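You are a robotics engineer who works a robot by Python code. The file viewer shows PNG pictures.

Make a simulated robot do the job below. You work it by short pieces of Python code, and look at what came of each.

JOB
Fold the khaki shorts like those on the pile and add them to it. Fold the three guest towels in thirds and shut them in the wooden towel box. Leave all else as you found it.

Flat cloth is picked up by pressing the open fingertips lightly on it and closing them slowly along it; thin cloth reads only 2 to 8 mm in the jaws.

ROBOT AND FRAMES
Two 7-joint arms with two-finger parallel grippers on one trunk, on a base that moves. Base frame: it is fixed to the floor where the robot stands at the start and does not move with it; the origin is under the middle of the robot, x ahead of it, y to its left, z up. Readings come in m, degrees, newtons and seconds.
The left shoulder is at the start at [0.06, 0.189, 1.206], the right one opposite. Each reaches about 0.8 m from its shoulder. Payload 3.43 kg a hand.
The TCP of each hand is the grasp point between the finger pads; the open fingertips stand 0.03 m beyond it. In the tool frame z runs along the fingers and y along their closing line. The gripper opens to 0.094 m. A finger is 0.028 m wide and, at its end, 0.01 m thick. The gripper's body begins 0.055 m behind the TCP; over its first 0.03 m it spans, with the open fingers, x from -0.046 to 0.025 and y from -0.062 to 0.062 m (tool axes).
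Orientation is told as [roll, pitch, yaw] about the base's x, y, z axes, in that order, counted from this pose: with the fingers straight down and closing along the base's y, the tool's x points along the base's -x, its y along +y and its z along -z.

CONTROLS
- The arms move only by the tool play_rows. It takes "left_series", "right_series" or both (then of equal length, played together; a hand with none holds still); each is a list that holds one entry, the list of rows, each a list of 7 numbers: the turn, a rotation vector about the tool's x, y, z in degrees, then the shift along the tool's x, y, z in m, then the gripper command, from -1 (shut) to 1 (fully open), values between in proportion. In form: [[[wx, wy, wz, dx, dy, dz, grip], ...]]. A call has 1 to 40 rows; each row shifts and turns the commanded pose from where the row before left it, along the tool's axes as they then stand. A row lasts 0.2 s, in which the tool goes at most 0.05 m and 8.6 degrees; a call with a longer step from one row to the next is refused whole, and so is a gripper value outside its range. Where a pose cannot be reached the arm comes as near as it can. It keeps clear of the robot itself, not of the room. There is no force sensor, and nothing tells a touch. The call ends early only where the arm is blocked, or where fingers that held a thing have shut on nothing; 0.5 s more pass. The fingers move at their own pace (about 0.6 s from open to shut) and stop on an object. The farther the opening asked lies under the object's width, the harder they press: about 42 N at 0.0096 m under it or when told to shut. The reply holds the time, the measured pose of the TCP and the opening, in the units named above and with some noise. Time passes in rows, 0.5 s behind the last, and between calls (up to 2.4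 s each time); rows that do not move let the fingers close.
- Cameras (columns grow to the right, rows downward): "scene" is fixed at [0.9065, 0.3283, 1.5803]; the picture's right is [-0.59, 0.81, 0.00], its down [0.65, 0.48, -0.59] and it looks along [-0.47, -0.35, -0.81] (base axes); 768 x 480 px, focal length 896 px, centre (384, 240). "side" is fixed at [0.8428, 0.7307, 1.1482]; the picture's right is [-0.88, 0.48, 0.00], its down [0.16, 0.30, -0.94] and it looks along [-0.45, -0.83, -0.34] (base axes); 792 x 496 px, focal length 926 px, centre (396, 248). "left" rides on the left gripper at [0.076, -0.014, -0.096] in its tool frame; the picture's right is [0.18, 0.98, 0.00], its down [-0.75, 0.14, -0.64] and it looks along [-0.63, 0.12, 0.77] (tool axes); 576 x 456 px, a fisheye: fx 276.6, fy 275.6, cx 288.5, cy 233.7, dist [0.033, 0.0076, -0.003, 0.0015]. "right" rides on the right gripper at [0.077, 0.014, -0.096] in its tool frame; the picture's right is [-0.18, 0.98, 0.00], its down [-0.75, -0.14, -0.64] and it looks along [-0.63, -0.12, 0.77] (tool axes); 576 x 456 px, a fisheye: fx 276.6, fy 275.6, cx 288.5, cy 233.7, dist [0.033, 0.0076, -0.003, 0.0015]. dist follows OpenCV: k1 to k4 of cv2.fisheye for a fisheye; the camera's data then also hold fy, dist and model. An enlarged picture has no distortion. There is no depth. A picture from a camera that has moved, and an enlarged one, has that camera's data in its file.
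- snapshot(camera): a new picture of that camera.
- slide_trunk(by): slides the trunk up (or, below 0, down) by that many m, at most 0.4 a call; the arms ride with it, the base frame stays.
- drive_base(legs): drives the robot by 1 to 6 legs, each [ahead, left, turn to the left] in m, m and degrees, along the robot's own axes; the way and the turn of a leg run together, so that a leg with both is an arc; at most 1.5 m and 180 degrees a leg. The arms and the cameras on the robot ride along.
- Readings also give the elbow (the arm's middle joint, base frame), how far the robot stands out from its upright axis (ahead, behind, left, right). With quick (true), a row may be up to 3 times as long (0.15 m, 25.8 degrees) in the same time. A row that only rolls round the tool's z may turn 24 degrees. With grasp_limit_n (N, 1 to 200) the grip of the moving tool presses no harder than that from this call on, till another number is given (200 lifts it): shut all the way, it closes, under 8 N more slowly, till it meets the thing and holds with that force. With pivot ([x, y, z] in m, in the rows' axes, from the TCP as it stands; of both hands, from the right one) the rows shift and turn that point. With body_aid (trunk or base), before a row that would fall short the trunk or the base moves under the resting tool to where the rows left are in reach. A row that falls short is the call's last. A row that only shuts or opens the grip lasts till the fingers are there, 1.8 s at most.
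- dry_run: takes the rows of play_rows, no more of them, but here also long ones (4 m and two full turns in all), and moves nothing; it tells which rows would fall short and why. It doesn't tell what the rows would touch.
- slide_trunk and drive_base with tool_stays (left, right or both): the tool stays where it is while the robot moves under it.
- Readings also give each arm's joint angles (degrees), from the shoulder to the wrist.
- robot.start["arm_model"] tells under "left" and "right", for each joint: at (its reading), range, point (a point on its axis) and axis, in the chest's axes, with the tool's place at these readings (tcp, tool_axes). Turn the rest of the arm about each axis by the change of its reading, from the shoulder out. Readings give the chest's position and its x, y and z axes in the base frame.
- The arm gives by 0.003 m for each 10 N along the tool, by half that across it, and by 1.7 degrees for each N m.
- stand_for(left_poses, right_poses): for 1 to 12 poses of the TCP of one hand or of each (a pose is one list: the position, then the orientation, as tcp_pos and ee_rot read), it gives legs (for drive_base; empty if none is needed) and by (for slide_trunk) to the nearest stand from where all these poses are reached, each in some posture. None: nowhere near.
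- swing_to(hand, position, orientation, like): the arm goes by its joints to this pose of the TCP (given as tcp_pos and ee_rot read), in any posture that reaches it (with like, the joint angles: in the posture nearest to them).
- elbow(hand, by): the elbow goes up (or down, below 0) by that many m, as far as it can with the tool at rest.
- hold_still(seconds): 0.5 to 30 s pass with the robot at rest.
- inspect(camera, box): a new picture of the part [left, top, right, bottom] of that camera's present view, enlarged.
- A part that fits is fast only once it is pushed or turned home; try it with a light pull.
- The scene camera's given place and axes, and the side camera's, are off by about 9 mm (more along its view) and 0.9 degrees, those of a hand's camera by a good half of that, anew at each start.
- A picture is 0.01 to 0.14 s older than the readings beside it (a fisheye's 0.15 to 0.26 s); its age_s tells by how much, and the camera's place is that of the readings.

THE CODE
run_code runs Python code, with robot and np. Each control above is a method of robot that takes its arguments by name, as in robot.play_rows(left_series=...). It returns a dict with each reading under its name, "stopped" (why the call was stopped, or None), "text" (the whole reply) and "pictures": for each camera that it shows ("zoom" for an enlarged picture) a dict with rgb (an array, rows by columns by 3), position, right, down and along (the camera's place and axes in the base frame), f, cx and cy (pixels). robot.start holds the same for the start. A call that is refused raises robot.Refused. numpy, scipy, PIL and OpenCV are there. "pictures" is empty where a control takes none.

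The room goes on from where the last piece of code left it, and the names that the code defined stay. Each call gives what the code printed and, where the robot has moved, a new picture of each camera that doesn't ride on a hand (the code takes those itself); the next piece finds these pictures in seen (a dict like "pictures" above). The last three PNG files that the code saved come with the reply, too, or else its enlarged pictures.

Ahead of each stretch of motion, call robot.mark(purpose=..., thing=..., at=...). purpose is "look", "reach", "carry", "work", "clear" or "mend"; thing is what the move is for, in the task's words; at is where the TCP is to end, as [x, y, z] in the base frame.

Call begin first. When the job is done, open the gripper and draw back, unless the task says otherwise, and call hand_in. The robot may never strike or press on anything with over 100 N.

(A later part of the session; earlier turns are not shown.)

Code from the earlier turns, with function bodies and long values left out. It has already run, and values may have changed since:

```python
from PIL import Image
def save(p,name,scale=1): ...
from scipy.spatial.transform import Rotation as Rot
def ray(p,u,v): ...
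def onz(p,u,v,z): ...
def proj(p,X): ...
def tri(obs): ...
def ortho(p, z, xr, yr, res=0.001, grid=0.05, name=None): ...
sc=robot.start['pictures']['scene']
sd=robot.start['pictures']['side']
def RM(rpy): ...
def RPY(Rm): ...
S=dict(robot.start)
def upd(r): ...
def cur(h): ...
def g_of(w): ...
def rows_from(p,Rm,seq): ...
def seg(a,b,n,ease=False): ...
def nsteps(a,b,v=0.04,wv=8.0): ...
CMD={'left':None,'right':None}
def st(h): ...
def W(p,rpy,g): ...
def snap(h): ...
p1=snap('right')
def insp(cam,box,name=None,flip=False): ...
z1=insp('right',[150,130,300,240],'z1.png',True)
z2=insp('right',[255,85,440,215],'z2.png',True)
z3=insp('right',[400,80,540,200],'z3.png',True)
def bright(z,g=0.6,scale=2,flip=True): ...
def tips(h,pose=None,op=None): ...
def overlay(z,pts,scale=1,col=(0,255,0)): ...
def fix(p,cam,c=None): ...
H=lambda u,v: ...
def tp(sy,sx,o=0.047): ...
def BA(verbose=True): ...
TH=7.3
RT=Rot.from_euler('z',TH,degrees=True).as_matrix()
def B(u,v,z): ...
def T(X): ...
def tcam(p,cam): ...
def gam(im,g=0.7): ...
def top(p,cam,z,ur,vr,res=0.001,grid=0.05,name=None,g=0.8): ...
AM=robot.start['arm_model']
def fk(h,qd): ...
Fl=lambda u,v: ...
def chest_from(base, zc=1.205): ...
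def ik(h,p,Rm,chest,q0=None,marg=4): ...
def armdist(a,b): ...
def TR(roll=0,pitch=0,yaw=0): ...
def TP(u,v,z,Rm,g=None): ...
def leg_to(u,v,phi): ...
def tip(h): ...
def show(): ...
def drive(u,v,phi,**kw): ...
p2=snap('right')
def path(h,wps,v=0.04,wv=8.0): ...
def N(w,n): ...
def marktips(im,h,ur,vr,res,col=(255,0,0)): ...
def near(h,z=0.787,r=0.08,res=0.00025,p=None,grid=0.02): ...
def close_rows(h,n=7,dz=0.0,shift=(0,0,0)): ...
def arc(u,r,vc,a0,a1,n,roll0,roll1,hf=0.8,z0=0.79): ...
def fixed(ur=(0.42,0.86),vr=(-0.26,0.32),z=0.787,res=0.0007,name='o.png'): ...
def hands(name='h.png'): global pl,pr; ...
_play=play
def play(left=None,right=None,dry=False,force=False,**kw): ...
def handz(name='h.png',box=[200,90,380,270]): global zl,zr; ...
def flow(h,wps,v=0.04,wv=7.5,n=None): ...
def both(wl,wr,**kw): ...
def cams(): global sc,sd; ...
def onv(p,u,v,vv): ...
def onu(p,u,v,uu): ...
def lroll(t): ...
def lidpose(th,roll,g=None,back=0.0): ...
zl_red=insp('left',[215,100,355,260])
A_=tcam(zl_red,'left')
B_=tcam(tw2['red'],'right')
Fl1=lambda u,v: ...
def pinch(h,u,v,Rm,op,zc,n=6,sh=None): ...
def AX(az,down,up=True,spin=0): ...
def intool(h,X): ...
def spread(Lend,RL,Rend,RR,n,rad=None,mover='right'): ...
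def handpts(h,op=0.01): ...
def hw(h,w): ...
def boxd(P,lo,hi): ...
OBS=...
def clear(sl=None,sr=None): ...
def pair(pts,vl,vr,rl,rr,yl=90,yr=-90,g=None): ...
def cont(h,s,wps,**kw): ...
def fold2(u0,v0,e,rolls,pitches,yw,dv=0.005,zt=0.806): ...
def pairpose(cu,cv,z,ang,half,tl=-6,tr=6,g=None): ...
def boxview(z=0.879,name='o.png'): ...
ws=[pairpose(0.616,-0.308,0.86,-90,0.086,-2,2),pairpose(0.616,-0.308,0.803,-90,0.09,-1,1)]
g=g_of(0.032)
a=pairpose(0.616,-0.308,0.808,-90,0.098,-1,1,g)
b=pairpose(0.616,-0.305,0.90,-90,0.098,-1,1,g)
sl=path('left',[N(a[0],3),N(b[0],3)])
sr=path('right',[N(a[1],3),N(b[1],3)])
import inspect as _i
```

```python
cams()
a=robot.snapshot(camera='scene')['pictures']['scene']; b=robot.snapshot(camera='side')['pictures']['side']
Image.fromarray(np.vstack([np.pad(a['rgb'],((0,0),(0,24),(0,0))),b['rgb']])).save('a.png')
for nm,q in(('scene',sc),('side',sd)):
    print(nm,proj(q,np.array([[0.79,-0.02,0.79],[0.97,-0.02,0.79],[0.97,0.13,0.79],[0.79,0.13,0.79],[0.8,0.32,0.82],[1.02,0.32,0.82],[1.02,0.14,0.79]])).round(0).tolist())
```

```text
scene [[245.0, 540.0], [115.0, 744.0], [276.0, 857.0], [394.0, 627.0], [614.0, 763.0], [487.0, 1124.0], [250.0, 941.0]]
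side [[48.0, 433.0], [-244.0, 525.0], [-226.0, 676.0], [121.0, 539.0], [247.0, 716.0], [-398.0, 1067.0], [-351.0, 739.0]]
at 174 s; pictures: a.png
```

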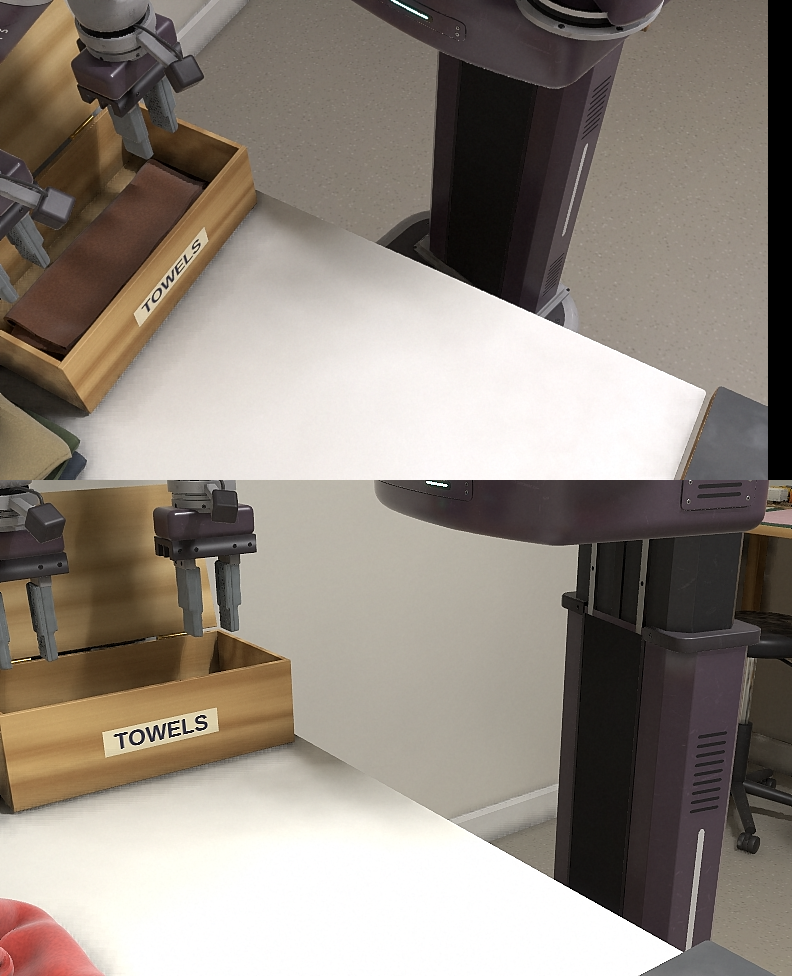

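```python
def vline(p,u,v):
    o,d=ray(p,u,v); return o[:2],d[:2]/np.linalg.norm(d[:2])
def isect(a,b):
    t=np.linalg.solve(np.array([a[1],-b[1]]).T,b[0]-a[0]); return a[0]+t[0]*a[1]
x,y,hd=S['robot x, y, heading']; b0=T([x,y,0])[:2]; ph=np.radians(hd-TH); Rb=np.array([[np.cos(ph),np.sin(ph)],[-np.sin(ph),np.cos(ph)]])
for s1,s2 in(((432,150),(561,280)),((520,200),(632,300)),((580,200),(735,300))):
    X=isect(vline(sc,*s1),vline(sd,*s2)); print(X.round(3),(Rb@(X-b0)).round(3))
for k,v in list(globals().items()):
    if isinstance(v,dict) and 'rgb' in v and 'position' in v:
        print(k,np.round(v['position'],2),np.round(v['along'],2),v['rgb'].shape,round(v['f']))
print({k:v for k,v in S.items() if 'stand' in k or 'out' in k})
import os; print(os.listdir('.'))
```

```text
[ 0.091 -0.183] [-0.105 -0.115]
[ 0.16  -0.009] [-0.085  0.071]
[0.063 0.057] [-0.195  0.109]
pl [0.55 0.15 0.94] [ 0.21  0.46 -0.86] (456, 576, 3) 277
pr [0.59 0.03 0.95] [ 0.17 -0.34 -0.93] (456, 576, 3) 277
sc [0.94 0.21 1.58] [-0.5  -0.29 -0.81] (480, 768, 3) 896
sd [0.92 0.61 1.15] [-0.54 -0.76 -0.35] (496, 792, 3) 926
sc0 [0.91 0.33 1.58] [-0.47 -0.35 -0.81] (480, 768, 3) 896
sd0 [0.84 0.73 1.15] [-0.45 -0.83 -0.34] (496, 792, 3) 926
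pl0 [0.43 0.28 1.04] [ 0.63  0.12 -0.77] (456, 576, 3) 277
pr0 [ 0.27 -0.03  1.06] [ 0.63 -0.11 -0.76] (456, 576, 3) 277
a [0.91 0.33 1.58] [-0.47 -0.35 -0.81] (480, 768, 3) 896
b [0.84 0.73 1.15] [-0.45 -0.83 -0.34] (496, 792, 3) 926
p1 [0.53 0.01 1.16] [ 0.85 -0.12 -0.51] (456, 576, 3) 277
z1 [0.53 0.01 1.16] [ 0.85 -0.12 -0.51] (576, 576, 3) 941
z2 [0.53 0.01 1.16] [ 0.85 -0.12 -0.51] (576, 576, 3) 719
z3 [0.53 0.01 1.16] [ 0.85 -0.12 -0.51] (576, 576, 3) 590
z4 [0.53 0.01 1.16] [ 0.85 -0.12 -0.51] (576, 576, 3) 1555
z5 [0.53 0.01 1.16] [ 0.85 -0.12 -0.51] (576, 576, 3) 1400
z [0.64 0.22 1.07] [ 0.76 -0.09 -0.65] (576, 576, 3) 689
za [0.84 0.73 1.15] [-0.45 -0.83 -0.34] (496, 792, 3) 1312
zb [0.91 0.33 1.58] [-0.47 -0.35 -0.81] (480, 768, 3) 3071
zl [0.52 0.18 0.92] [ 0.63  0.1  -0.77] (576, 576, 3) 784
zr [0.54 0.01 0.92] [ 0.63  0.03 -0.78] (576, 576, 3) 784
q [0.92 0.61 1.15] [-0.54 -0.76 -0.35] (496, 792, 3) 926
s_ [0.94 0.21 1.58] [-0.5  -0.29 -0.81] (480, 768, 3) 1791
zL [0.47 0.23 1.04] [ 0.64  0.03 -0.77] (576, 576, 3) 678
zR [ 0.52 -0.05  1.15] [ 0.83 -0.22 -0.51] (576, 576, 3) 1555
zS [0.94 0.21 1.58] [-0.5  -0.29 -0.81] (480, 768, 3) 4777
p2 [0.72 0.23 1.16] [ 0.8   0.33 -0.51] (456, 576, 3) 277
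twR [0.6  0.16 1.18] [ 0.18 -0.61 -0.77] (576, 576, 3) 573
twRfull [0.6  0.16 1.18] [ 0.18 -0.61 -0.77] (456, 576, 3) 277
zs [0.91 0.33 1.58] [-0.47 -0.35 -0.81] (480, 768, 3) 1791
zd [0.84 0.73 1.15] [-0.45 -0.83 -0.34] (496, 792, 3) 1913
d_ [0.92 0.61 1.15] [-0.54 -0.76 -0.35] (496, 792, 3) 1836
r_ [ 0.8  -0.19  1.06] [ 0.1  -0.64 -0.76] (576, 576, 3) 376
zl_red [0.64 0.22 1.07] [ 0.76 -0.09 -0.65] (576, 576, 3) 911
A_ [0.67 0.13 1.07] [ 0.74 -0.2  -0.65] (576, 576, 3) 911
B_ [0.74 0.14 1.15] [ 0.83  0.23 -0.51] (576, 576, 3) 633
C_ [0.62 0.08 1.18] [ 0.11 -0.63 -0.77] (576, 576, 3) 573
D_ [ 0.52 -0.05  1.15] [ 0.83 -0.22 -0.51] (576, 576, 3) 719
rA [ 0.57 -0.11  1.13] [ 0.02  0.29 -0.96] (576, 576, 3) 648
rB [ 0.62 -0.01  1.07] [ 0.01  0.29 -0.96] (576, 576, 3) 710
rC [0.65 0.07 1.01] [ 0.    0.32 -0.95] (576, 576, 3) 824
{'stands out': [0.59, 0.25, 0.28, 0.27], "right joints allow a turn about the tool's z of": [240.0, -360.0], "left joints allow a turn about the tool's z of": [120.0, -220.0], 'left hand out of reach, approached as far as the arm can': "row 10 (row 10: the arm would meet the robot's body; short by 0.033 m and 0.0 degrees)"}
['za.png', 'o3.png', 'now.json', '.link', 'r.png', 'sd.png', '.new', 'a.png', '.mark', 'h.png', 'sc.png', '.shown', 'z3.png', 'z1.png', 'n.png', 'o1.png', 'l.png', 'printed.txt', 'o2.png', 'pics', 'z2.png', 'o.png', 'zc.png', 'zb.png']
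at 174 s; pictures: none, as the robot has not moved
```

```python
im=np.hstack([np.array(bright(p2,0.7,2,False)),np.array(bright(p1,0.7,2,False))])
Image.fromarray(im).save('a.png')
Image.fromarray(np.hstack([gam(k['rgb'],0.7) for k in (B_,A_,zl_red)])).save('h.png')
```

```text
at 174 s; pictures: h.png
```

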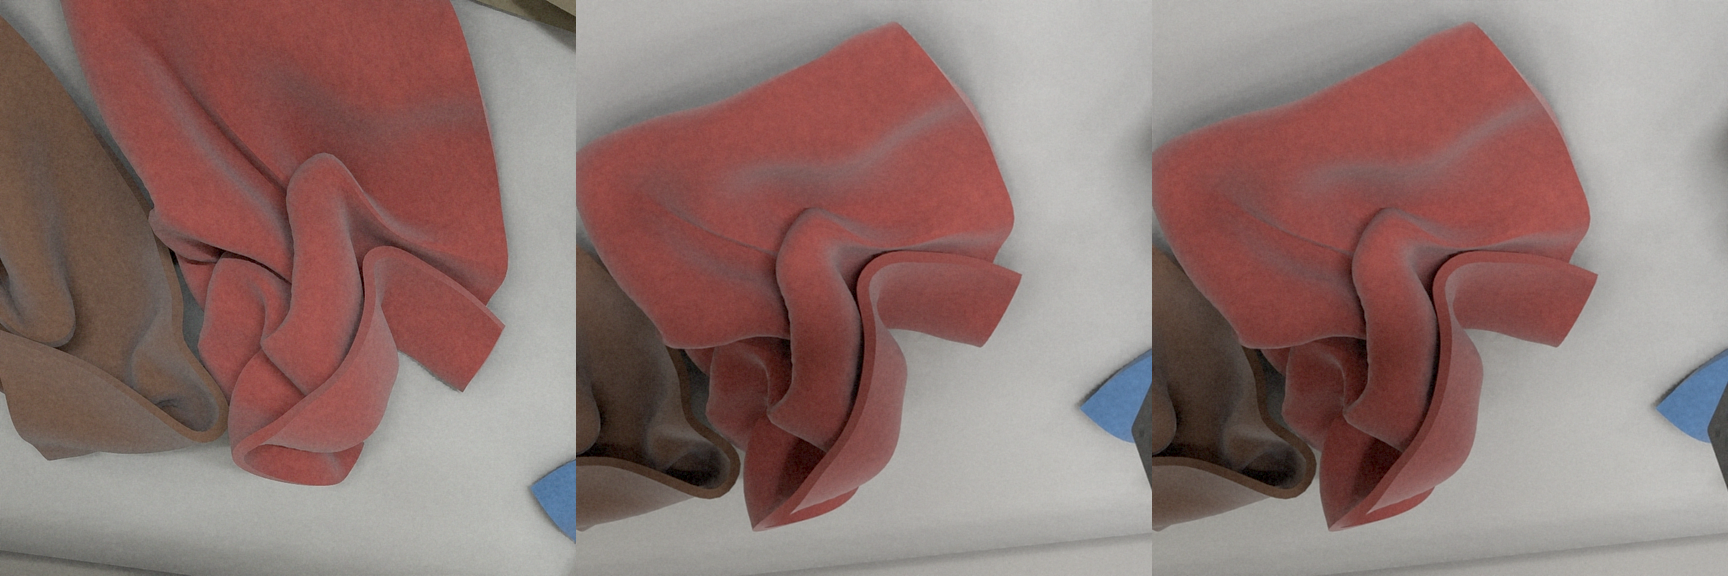

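```python
bright(p2,0.7,2,True).save('z1.png'); bright(p1,0.7,2,True).save('z2.png')
Image.fromarray(np.hstack([gam(k['rgb'],0.7)[::-1,::-1] for k in (z1,z2,z3)])).save('z3.png')
```

```text
at 174 s; pictures: z1.png, z2.png, z3.png
```

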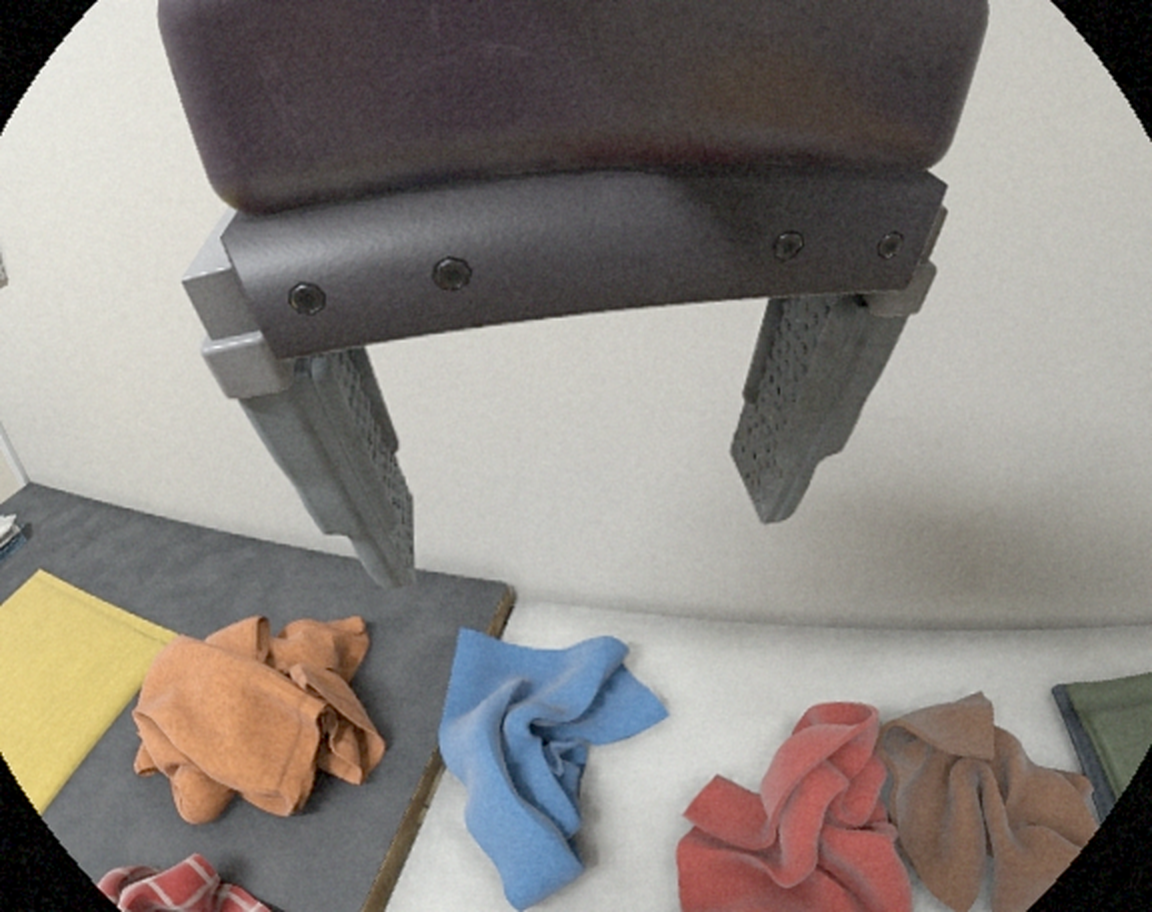

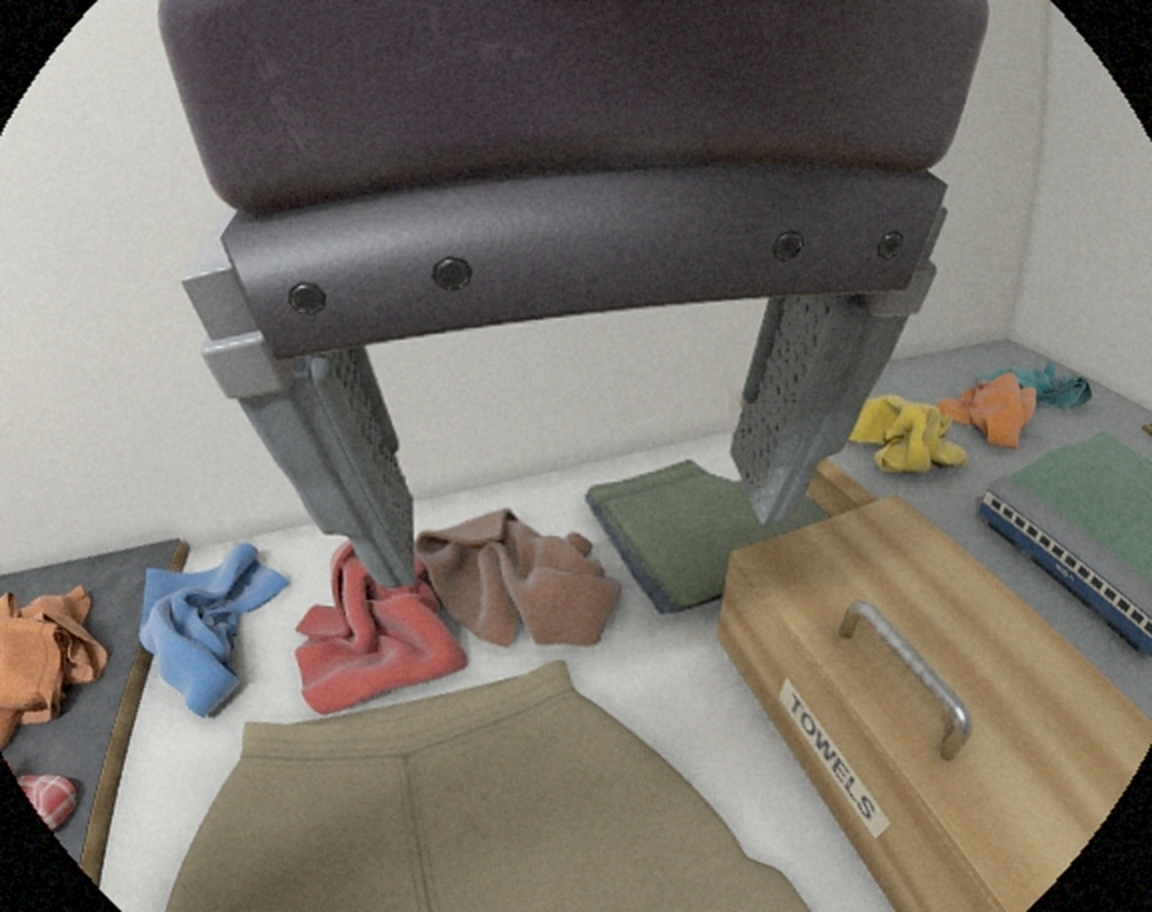

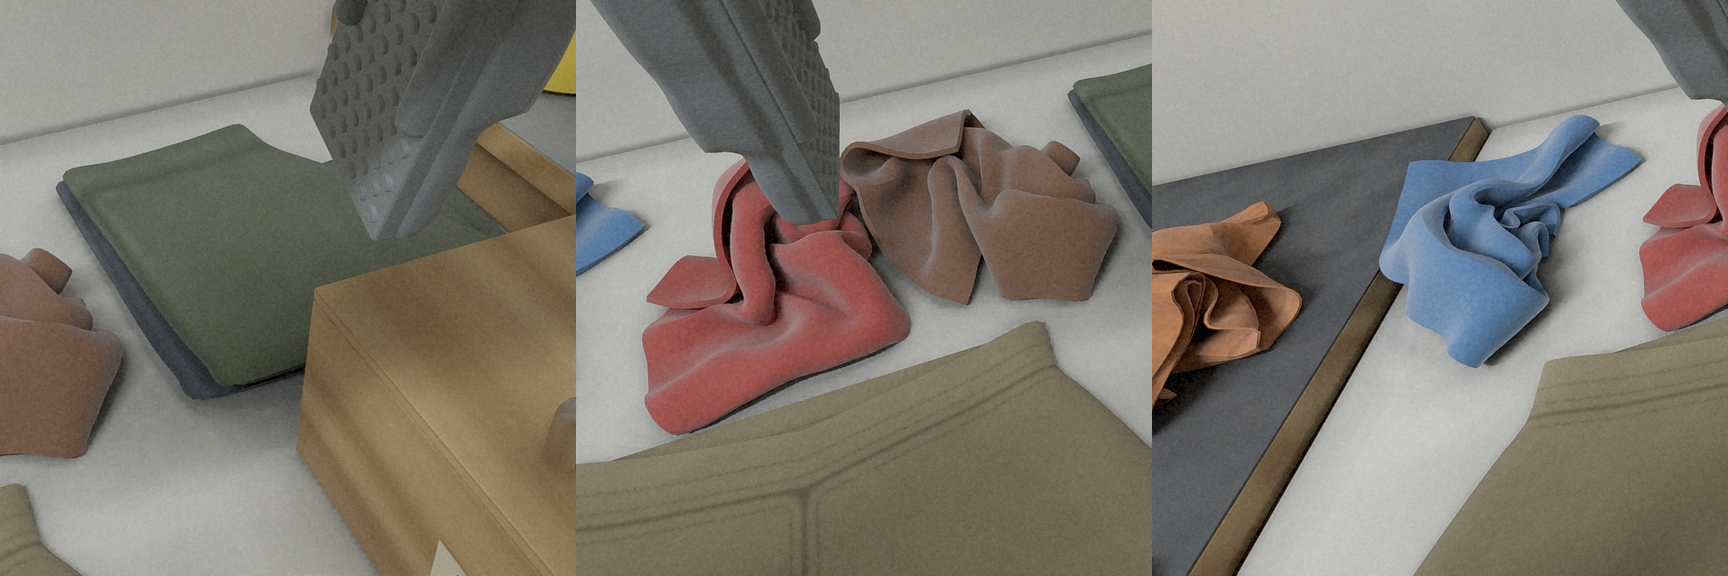

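```python
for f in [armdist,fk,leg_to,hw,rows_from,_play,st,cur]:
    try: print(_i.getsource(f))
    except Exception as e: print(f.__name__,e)
print(OBS); print(AM['left']['range'],AM['right']['range'])
P2=tcam(p2,'left'); Z3=tcam(z3,'left'); P1=tcam(p1,'left')
F2=lambda u,v:(575-H(u,v)[0],455-H(u,v)[1])
F3=lambda u,v:(575-(u-1152),575-v)
pts={}
for nm,a,b in(('c1',(461,629),(1409,161)),('c2',(668,714),(1643,156)),('loop',(612,637),(1583,115)),('near',(521,910),(1480,367)),('e',(582,872),(1549,298)),('l',(440,740),(1381,262))):
    pts[nm]=tri([(P2,*F2(*a)),(Z3,*F3(*b))]); print(nm,pts[nm])
Image.fromarray(np.hstack([top(p2,'left',z,(0.76,1.08),(0.06,0.38),0.0005,0.02) for z in(0.787,0.815)])).save('o.png')
```

```text
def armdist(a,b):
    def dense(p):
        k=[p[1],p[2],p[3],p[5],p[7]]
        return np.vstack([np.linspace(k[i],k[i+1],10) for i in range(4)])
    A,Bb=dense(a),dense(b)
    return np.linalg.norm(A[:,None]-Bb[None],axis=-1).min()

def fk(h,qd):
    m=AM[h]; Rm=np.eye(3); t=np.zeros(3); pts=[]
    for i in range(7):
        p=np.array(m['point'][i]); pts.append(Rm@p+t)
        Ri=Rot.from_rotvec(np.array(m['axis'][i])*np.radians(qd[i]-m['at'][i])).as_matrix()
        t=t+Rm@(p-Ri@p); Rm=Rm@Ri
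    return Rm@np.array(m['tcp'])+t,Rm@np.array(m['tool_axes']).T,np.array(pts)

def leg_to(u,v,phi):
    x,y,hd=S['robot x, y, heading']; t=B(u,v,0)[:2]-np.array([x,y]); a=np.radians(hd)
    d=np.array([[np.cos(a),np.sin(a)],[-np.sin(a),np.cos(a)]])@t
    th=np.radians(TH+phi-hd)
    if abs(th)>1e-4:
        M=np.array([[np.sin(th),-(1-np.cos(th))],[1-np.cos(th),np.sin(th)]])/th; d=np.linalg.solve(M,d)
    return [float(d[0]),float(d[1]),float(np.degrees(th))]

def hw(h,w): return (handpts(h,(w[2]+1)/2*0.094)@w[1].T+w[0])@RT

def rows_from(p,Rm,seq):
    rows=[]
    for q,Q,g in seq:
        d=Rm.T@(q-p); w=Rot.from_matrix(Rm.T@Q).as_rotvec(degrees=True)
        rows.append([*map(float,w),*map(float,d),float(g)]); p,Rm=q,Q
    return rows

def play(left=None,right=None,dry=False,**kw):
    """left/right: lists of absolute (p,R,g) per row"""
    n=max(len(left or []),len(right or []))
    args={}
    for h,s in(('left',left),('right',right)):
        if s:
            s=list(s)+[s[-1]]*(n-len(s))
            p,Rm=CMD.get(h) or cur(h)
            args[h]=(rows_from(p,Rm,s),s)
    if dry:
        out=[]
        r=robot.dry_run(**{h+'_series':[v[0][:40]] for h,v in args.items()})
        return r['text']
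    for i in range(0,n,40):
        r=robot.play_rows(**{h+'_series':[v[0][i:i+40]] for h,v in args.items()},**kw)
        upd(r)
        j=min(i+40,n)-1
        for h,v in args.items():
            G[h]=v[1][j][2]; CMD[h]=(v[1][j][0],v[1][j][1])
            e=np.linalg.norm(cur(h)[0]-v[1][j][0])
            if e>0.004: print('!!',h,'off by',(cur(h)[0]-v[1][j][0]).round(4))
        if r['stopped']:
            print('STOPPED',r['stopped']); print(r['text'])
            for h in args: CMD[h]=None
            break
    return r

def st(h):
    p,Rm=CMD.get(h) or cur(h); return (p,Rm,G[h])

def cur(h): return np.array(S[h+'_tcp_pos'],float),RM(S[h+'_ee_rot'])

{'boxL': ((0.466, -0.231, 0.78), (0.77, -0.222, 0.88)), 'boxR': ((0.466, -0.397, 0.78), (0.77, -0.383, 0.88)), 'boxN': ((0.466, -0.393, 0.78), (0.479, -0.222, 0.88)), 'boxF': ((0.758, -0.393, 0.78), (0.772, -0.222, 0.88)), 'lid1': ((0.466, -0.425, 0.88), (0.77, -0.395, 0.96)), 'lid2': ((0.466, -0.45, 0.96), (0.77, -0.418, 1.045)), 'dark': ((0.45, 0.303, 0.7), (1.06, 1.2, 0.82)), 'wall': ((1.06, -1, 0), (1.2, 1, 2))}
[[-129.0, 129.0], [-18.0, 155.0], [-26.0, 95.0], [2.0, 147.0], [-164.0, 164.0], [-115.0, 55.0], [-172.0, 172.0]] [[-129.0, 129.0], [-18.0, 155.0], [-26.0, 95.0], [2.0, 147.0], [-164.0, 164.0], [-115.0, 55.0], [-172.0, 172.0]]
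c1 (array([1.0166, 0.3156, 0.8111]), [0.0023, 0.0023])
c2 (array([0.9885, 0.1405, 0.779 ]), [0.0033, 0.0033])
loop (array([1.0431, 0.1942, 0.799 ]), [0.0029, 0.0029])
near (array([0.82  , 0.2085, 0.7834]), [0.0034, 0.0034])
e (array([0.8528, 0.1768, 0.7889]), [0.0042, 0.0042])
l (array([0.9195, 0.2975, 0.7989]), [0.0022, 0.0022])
at 174 s; pictures: o.png
```

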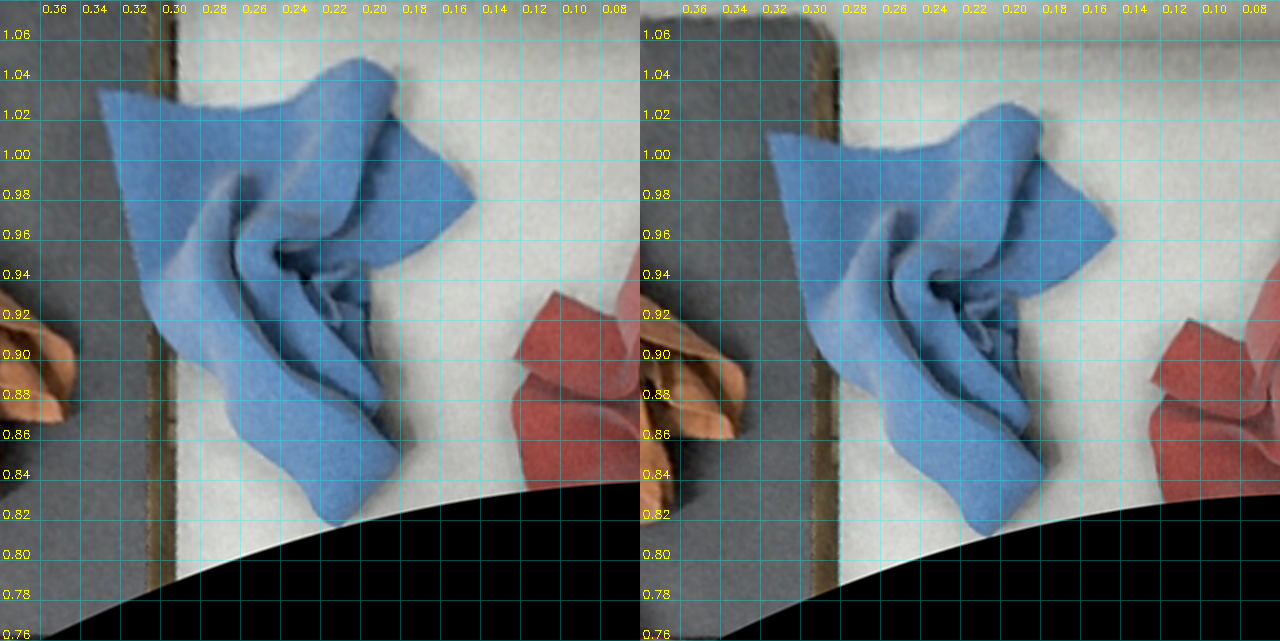

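```python
def basenow():
    x,y,hd=S['robot x, y, heading']; return (*T([x,y,0])[:2],hd-TH)
def pre(w,bt):
    "pose to take now so that it is w once the base stands at bt"
    b=basenow(); Rz=Rot.from_euler('z',b[2]-bt[2],degrees=True).as_matrix()
    return (B(b[0],b[1],0)+Rz@(w[0]-B(bt[0],bt[1],0)),Rz@w[1],*w[2:])
def track(h,s,base=None,zc=None,q0=None):
    ch=chest_from(base or basenow(),zc or S['chest position'][2]); q=S[h+'_joint angles'] if q0 is None else q0; out=[]
    for w in s:
        q,e,p=ik(h,w[0],w[1],ch,q); out.append((q.round(0),round(e,1),p@RT))
    return out
BT=(0.39,-0.05,0)
Lh=TP(0.95,0.155,0.92,TR(0,-12,0),g_of(0.046)); Rh=TP(0.80,-0.10,1.02,AX(68,45),g_of(0.032))
Lp,Rp=pre(Lh,BT),pre(Rh,BT)
print(T(Lp[0]+Lp[1][:,2]*.03),T(Rp[0]+Rp[1][:,2]*.03))
sl,sr=both([TP(0.73,-0.27,0.935,TR(0,-3,-80),g_of(0.036)),Lp],[TP(0.53,-0.29,0.95,TR(5,-5,-95)),Rp])
print(len(sl),clear(sl,sr)); print(play(sl,sr,dry=True))
tl,tr=track('left',sl),track('right',sr)
for a,b in list(zip(tl,tr))[::3]+[(tl[-1],tr[-1])]: print(a[0],a[1],b[0],b[1],round(armdist(a[2],b[2]),3),'elbR',b[2][3].round(2))
print(RPY(RT.T@AX(68,45)))
```

```text
[ 0.81685814 -0.04819895  0.92      ] [ 0.60524743 -0.25494977  1.02      ]
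11 {'LboxF': (0.045, 0), 'RboxN': (0.048, 0)}
right hand would fall short: row 1, 3, 4, 6, 7, 9 (row 1: the arm can't take that pose from this posture; short by 0.016 m and 2.0 degrees; another posture of the arm reaches the last pose; with body_aid the robot looks for a place from which the rows are in reach)
[-27.  65.  -0.  67.  -1.  47. -42.] 0.0 [-13.  26.  25. 122.  27.   5.  64.] 0.0 0.167 elbR [ 0.44 -0.3   1.42]
[-19.  56.   3.  79.  -2.  37. -28.] 0.0 [ -9.   9.  39. 114.  50.  18.  47.] 0.0 0.216 elbR [ 0.39 -0.32  1.45]
[-10.  52.   6.  86.  -1.  28. -16.] 0.0 [ -3.   3.  47. 108.  68.  29.  38.] 0.0 0.248 elbR [ 0.37 -0.33  1.44]
[-0. 51.  8. 88.  1. 22. -6.] 0.0 [  2.   2.  52. 103.  83.  39.  32.] 0.0 0.29 elbR [ 0.38 -0.34  1.43]
[ 2. 51.  8. 88.  1. 21. -3.] 0.0 [  3.   3.  54. 102.  86.  42.  31.] 0.0 0.304 elbR [ 0.38 -0.35  1.43]
[   0.   45. -112.]
at 174 s; pictures: scene, side
```

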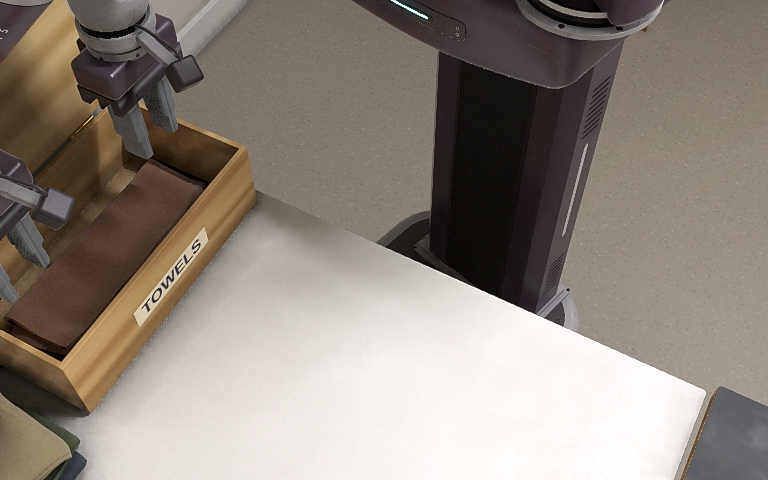

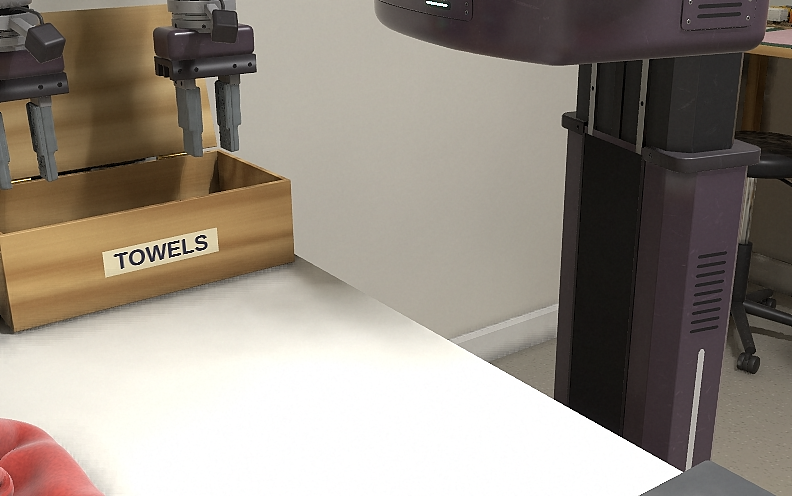

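```python
print(S['chest position'],basenow(),CMD['right'] is None)
print(track('right',[cur('right')])[0][:2])
for w in sr[:4]: print(T(w[0]+w[1][:,2]*.03).round(3),RPY(RT.T@w[1]).round(1))
print([ (x[0].tolist(),x[1]) for x in track('right',sr)])
print(S['right_elbow'] if 'right_elbow' in S else [k for k in S])
```

```text
[0.2337, -0.0742, 1.2084] (np.float64(0.22270012328181726), np.float64(-0.09920138653397641), -15.2) False
(array([-14.,  49.,  -5., 137.,  -0.,  -1.,  89.]), 0.0)
[ 0.523 -0.298  0.926] [  2.6   2.4 -92.3]
[ 0.529 -0.29   0.949] [  4.4   5.2 -94.8]
[ 0.536 -0.284  0.961] [  5.2   9.5 -97.9]
[ 0.544 -0.278  0.974] [   5.6   14.2 -101.2]
[([-13.0, 26.0, 25.0, 122.0, 27.0, 5.0, 64.0], 0.0), ([-13.0, 18.0, 30.0, 120.0, 34.0, 9.0, 59.0], 0.0), ([-11.0, 13.0, 36.0, 116.0, 43.0, 13.0, 52.0], 0.0), ([-9.0, 9.0, 39.0, 114.0, 50.0, 18.0, 47.0], 0.0), ([-7.0, 6.0, 42.0, 112.0, 57.0, 22.0, 43.0], 0.0), ([-5.0, 4.0, 45.0, 110.0, 63.0, 26.0, 40.0], 0.0), ([-3.0, 3.0, 47.0, 108.0, 68.0, 29.0, 38.0], 0.0), ([-1.0, 2.0, 49.0, 106.0, 74.0, 33.0, 36.0], 0.0), ([0.0, 2.0, 51.0, 105.0, 78.0, 36.0, 34.0], 0.0), ([2.0, 2.0, 52.0, 103.0, 83.0, 39.0, 32.0], 0.0), ([3.0, 3.0, 54.0, 102.0, 86.0, 42.0, 31.0], 0.0)]
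[0.515, -0.2401, 1.407]
at 174 s; pictures: none, as the robot has not moved
```

```python
for dn,wp in((45,TP(0.56,-0.30,0.97,TR(0,0,-95))),(55,TP(0.56,-0.30,0.97,TR(0,0,-95))),(60,TP(0.57,-0.295,0.96,TR(0,0,-97)))):
    Rh=TP(0.80,-0.10,1.02,AX(68,dn),g_of(0.032)); Rp=pre(Rh,BT)
    sl,sr=both([TP(0.73,-0.27,0.935,TR(0,-3,-80),g_of(0.036)),Lp],[wp,Rp])
    print(dn,len(sl),clear(sl,sr)); print(play(sl,sr,dry=True))
    print([x[0].tolist() for x in track('right',sr)][::2])
print(RPY(RT.T@Rp[1]),RPY(RT.T@AX(68,60)), (RT.T@AX(68,60)).round(2), (RT.T@TR(0,0,-90)).round(2))
```

```text
45 11 {'LboxF': (0.045, 0)}
every row is in reach
[[-14.0, 45.0, -8.0, 136.0, -0.0, 7.0, 91.0], [-14.0, 41.0, -12.0, 132.0, 5.0, 19.0, 90.0], [-9.0, 39.0, -13.0, 133.0, 38.0, 21.0, 61.0], [-4.0, 38.0, -12.0, 135.0, 67.0, 26.0, 38.0], [0.0, 38.0, -10.0, 137.0, 87.0, 34.0, 22.0], [3.0, 40.0, -8.0, 139.0, 100.0, 43.0, 12.0]]
55 11 {'LboxF': (0.045, 0)}
every row is in reach
[[-14.0, 45.0, -8.0, 136.0, -0.0, 6.0, 90.0], [-15.0, 41.0, -12.0, 132.0, 1.0, 19.0, 94.0], [-11.0, 39.0, -13.0, 132.0, 26.0, 20.0, 74.0], [-7.0, 38.0, -13.0, 134.0, 51.0, 23.0, 56.0], [-5.0, 37.0, -13.0, 136.0, 73.0, 27.0, 41.0], [-3.0, 37.0, -11.0, 139.0, 91.0, 31.0, 28.0]]
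60 11 {'hands': (0.048, 3), 'LboxF': (0.045, 0)}
every row is in reach
[[-14.0, 46.0, -8.0, 135.0, -0.0, 5.0, 91.0], [-16.0, 44.0, -12.0, 130.0, -0.0, 18.0, 97.0], [-13.0, 41.0, -13.0, 130.0, 21.0, 20.0, 82.0], [-10.0, 38.0, -14.0, 132.0, 43.0, 22.0, 68.0], [-8.0, 37.0, -14.0, 135.0, 64.0, 24.0, 53.0], [-6.0, 37.0, -13.0, 138.0, 82.0, 26.0, 40.0]]
[   0.    30.  -127.2] [   0.   30. -112.] [[ 0.32  0.93  0.19]
 [ 0.8  -0.37  0.46]
 [ 0.5  -0.   -0.87]] [[-0.  1.  0.]
 [ 1.  0.  0.]
 [ 0.  0. -1.]]
at 174 s; pictures: scene, side
```

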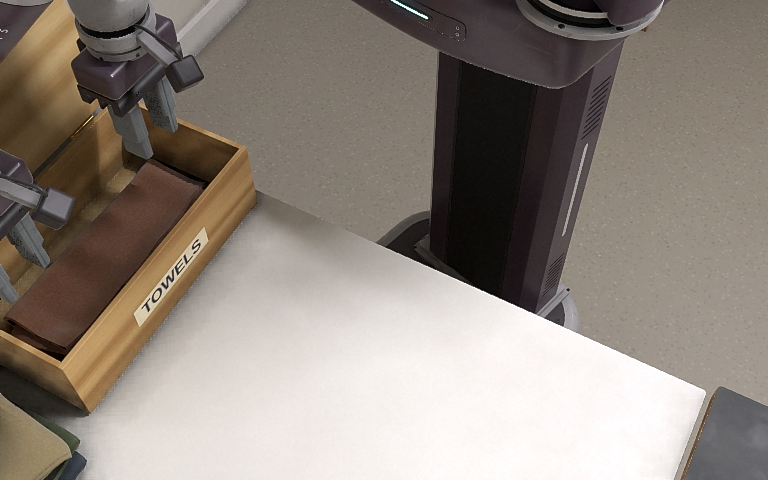

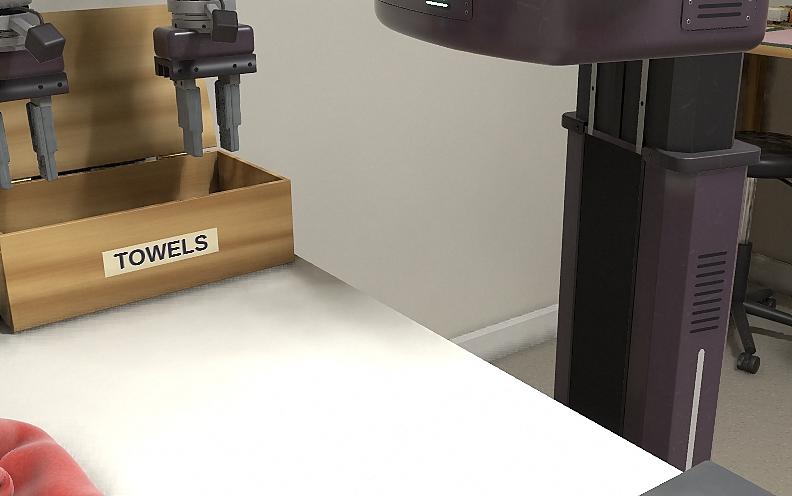

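```python
Rh=TP(0.83,-0.10,1.01,AX(68,45),g_of(0.032)); Rp=pre(Rh,BT)
sl,sr=both([TP(0.735,-0.26,0.935,TR(0,-3,-80),g_of(0.036)),Lp],[TP(0.56,-0.30,0.97,TR(0,0,-95)),Rp])
print(len(sl),clear(sl,sr))
robot.mark(purpose='reach',thing='blue guest towel',at=Lp[0].tolist())
play(sl,sr); show()
zA=insp('left',[120,20,420,320]); zA_r=snap('right'); zA_l=snap('left')
Image.fromarray(np.hstack([np.array(bright(zA_l,0.7,1)),np.array(bright(zA_r,0.7,1))])).save('h.png')
```

```text
11 {'LboxF': (0.044, 0), 'Rlid2': (0.049, 10)}
t 177.0 stopped None base uv [ 0.223 -0.099] -15.2 chest z 1.2083
left tip [ 0.8177 -0.0482  0.9202] rpy [  0.2 -12.  -15.2] open 0.0446 q [2.4, 49.9, 10.3, 87.1, 1.0, 20.6, -3.3]
right tip [ 0.6342 -0.2625  1.0101] rpy [ 1.00e-01  4.48e+01 -1.27e+02] open 0.0316 q [2.1, 41.6, -5.6, 131.9, 97.7, 42.0, 16.7]
at 177 s; pictures: scene, side, h.png
```

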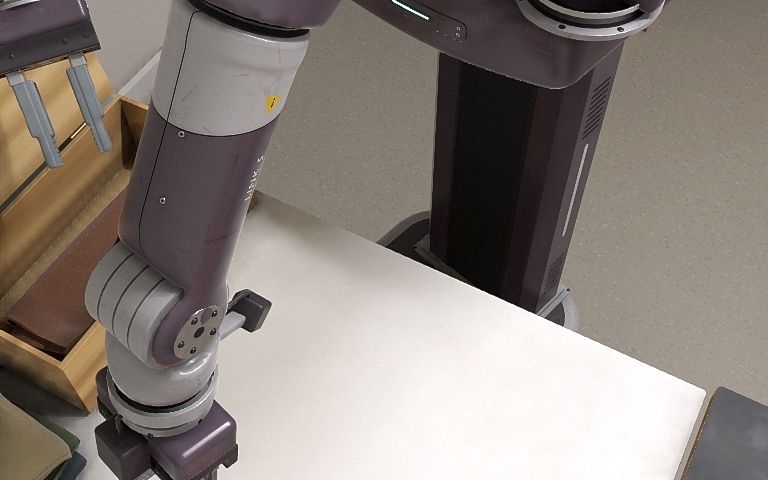

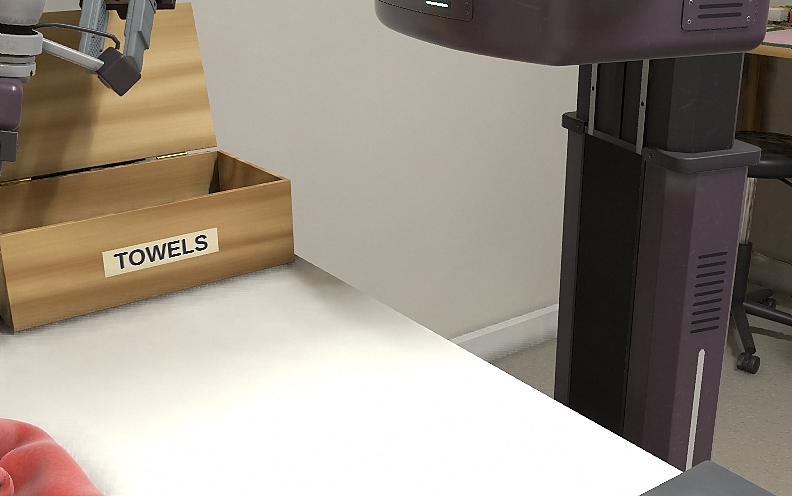

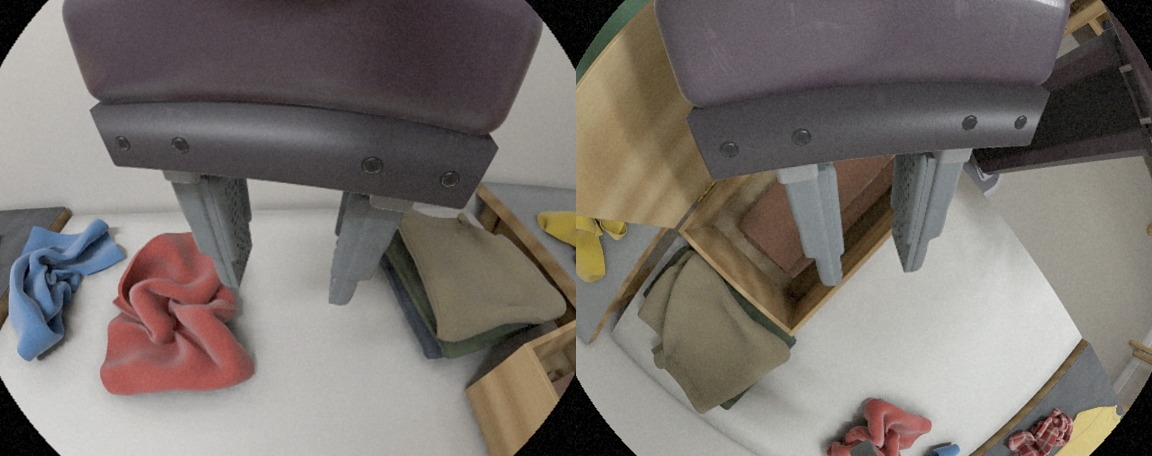

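```python
redA=insp('left',[310,50,490,230]); bluA=insp('left',[430,80,576,240])
b=basenow(); l1=leg_to(0.26,-0.06,0)
l2=[BT[0]-0.26,BT[1]+0.06,0.0]
robot.mark(purpose='reach',thing='blue guest towel',at=Lh[0].tolist())
r=robot.drive_base(legs=[l1,l2]); upd(r); CMD['left']=CMD['right']=None; print(r['stopped']); show()
pl=snap('left'); pr=snap('right')
Image.fromarray(np.hstack([np.array(bright(pl,0.7,1)),np.array(bright(pr,0.7,1))])).resize((1728,684),Image.LANCZOS).save('h.png')
Image.fromarray(np.hstack([gam(k['rgb'],0.7)[::-1,::-1][:526] for k in (bluA,redA)])).save('z1.png')
```

```text
None
t 179.8 stopped None base uv [ 0.385 -0.057] -0.4 chest z 1.2084
left tip [0.9515 0.1499 0.9206] rpy [  0.2 -12.   -0.5] open 0.0446 q [2.4, 49.7, 10.3, 87.2, 1.0, 20.6, -3.4]
right tip [ 0.8294 -0.1041  1.0104] rpy [ 1.000e-01  4.500e+01 -1.123e+02] open 0.0316 q [2.1, 41.7, -5.6, 131.9, 97.7, 42.2, 16.7]
at 180 s; pictures: scene, side, h.png, z1.png
```

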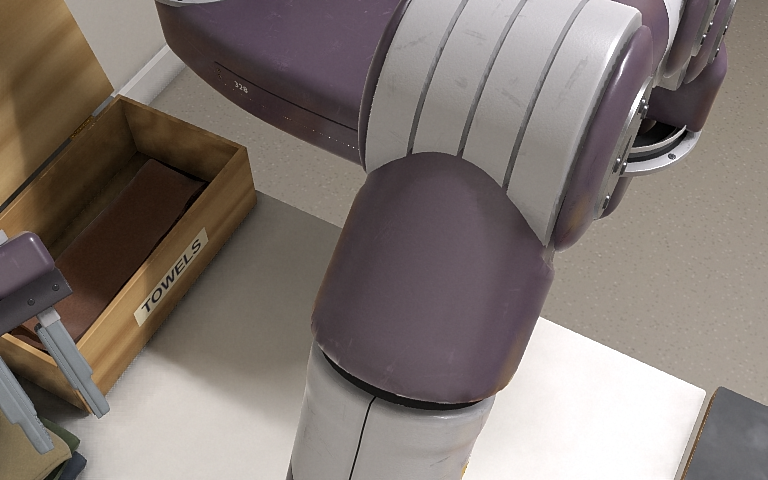

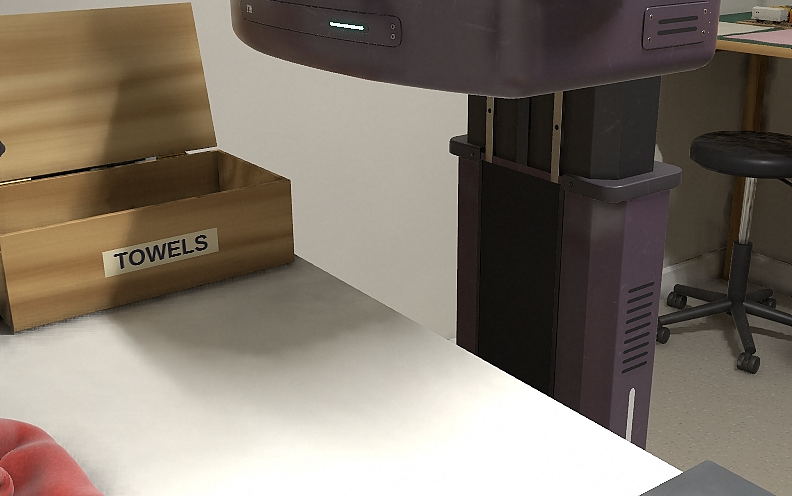

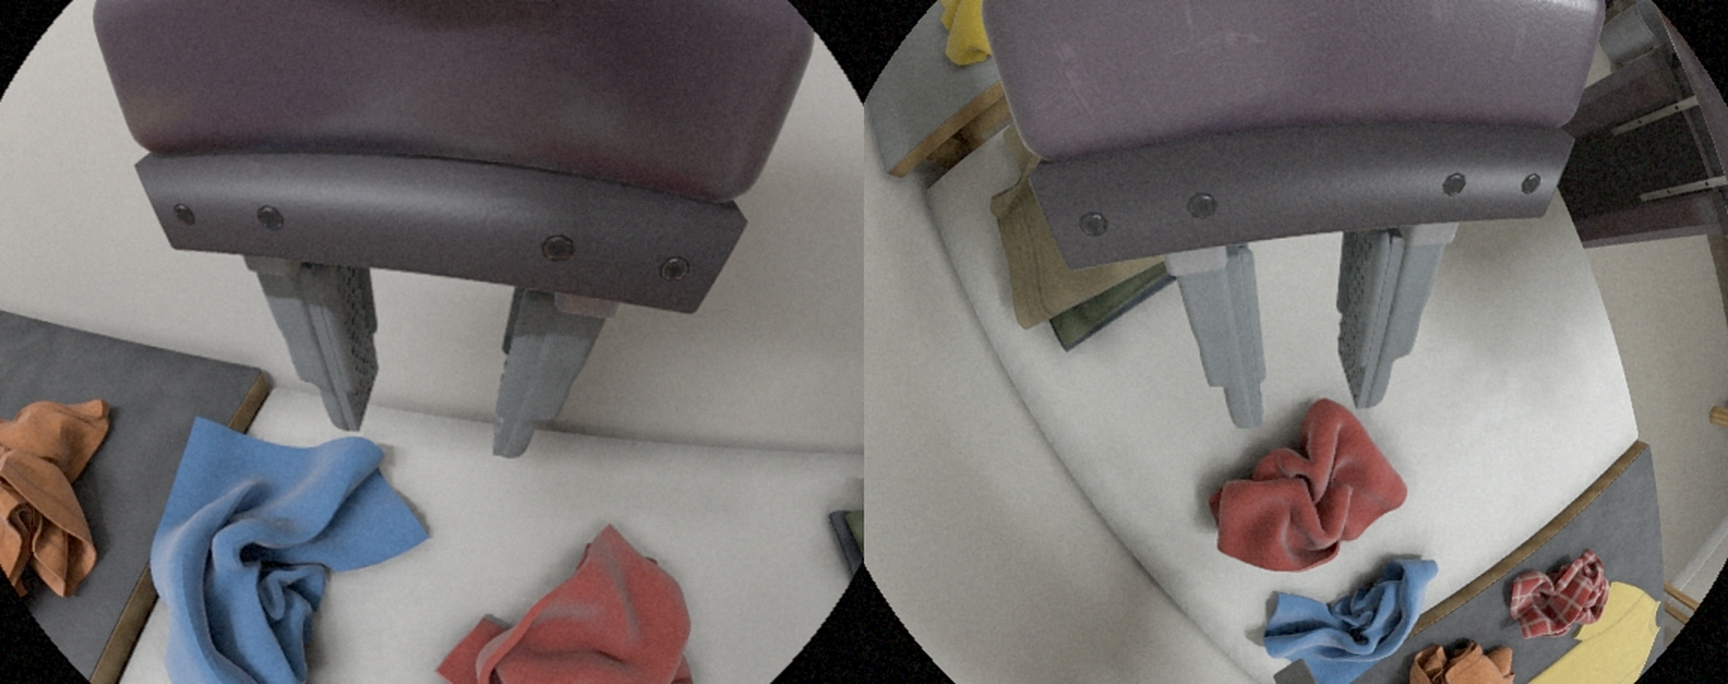

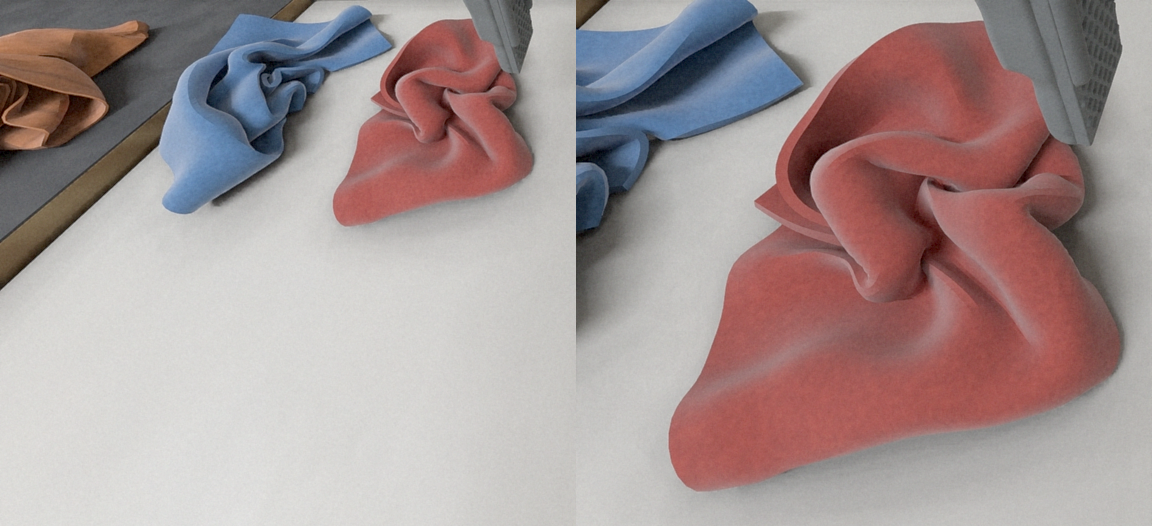

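```python
bluB=insp('left',[250,20,410,180]); redB=insp('left',[90,0,300,160]); redC=insp('right',[220,40,370,190])
Image.fromarray(np.hstack([gam(k['rgb'],0.7)[::-1,::-1] for k in (bluB,redB,redC)])).save('z1.png')
Image.fromarray(np.hstack([top(bluB,'left',0.787,(0.90,1.06),(0.10,0.26),0.00025,0.02),top(redC,'right',0.80,(0.76,1.04),(-0.08,0.20),0.0004375,0.02)])).save('o.png')
```

```text
Traceback (most recent call last):
  File "code99", line 3, in <module>
    Image.fromarray(np.hstack([top(bluB,'left',0.787,(0.90,1.06),(0.10,0.26),0.00025,0.02),top(redC,'right',0.80,(0.76,1.04),(-0.08,0.20),0.0004375,0.02)])).save('o.png')
                    ~~~~~~~~~^^^^^^^^^^^^^^^^^^^^^^^^^^^^^^^^^^^^^^^^^^^^^^^^^^^^^^^^^^^^^^^^^^^^^^^^^^^^^^^^^^^^^^^^^^^^^^^^^^^^^^^^^^^^^^^^^^^^^^^^^^^^^^
ValueError: all the input array dimensions except for the concatenation axis must match exactly, but along dimension 0, the array at index 0 has size 641 and the array at index 1 has size 640
at 180 s; pictures: z1.png
```

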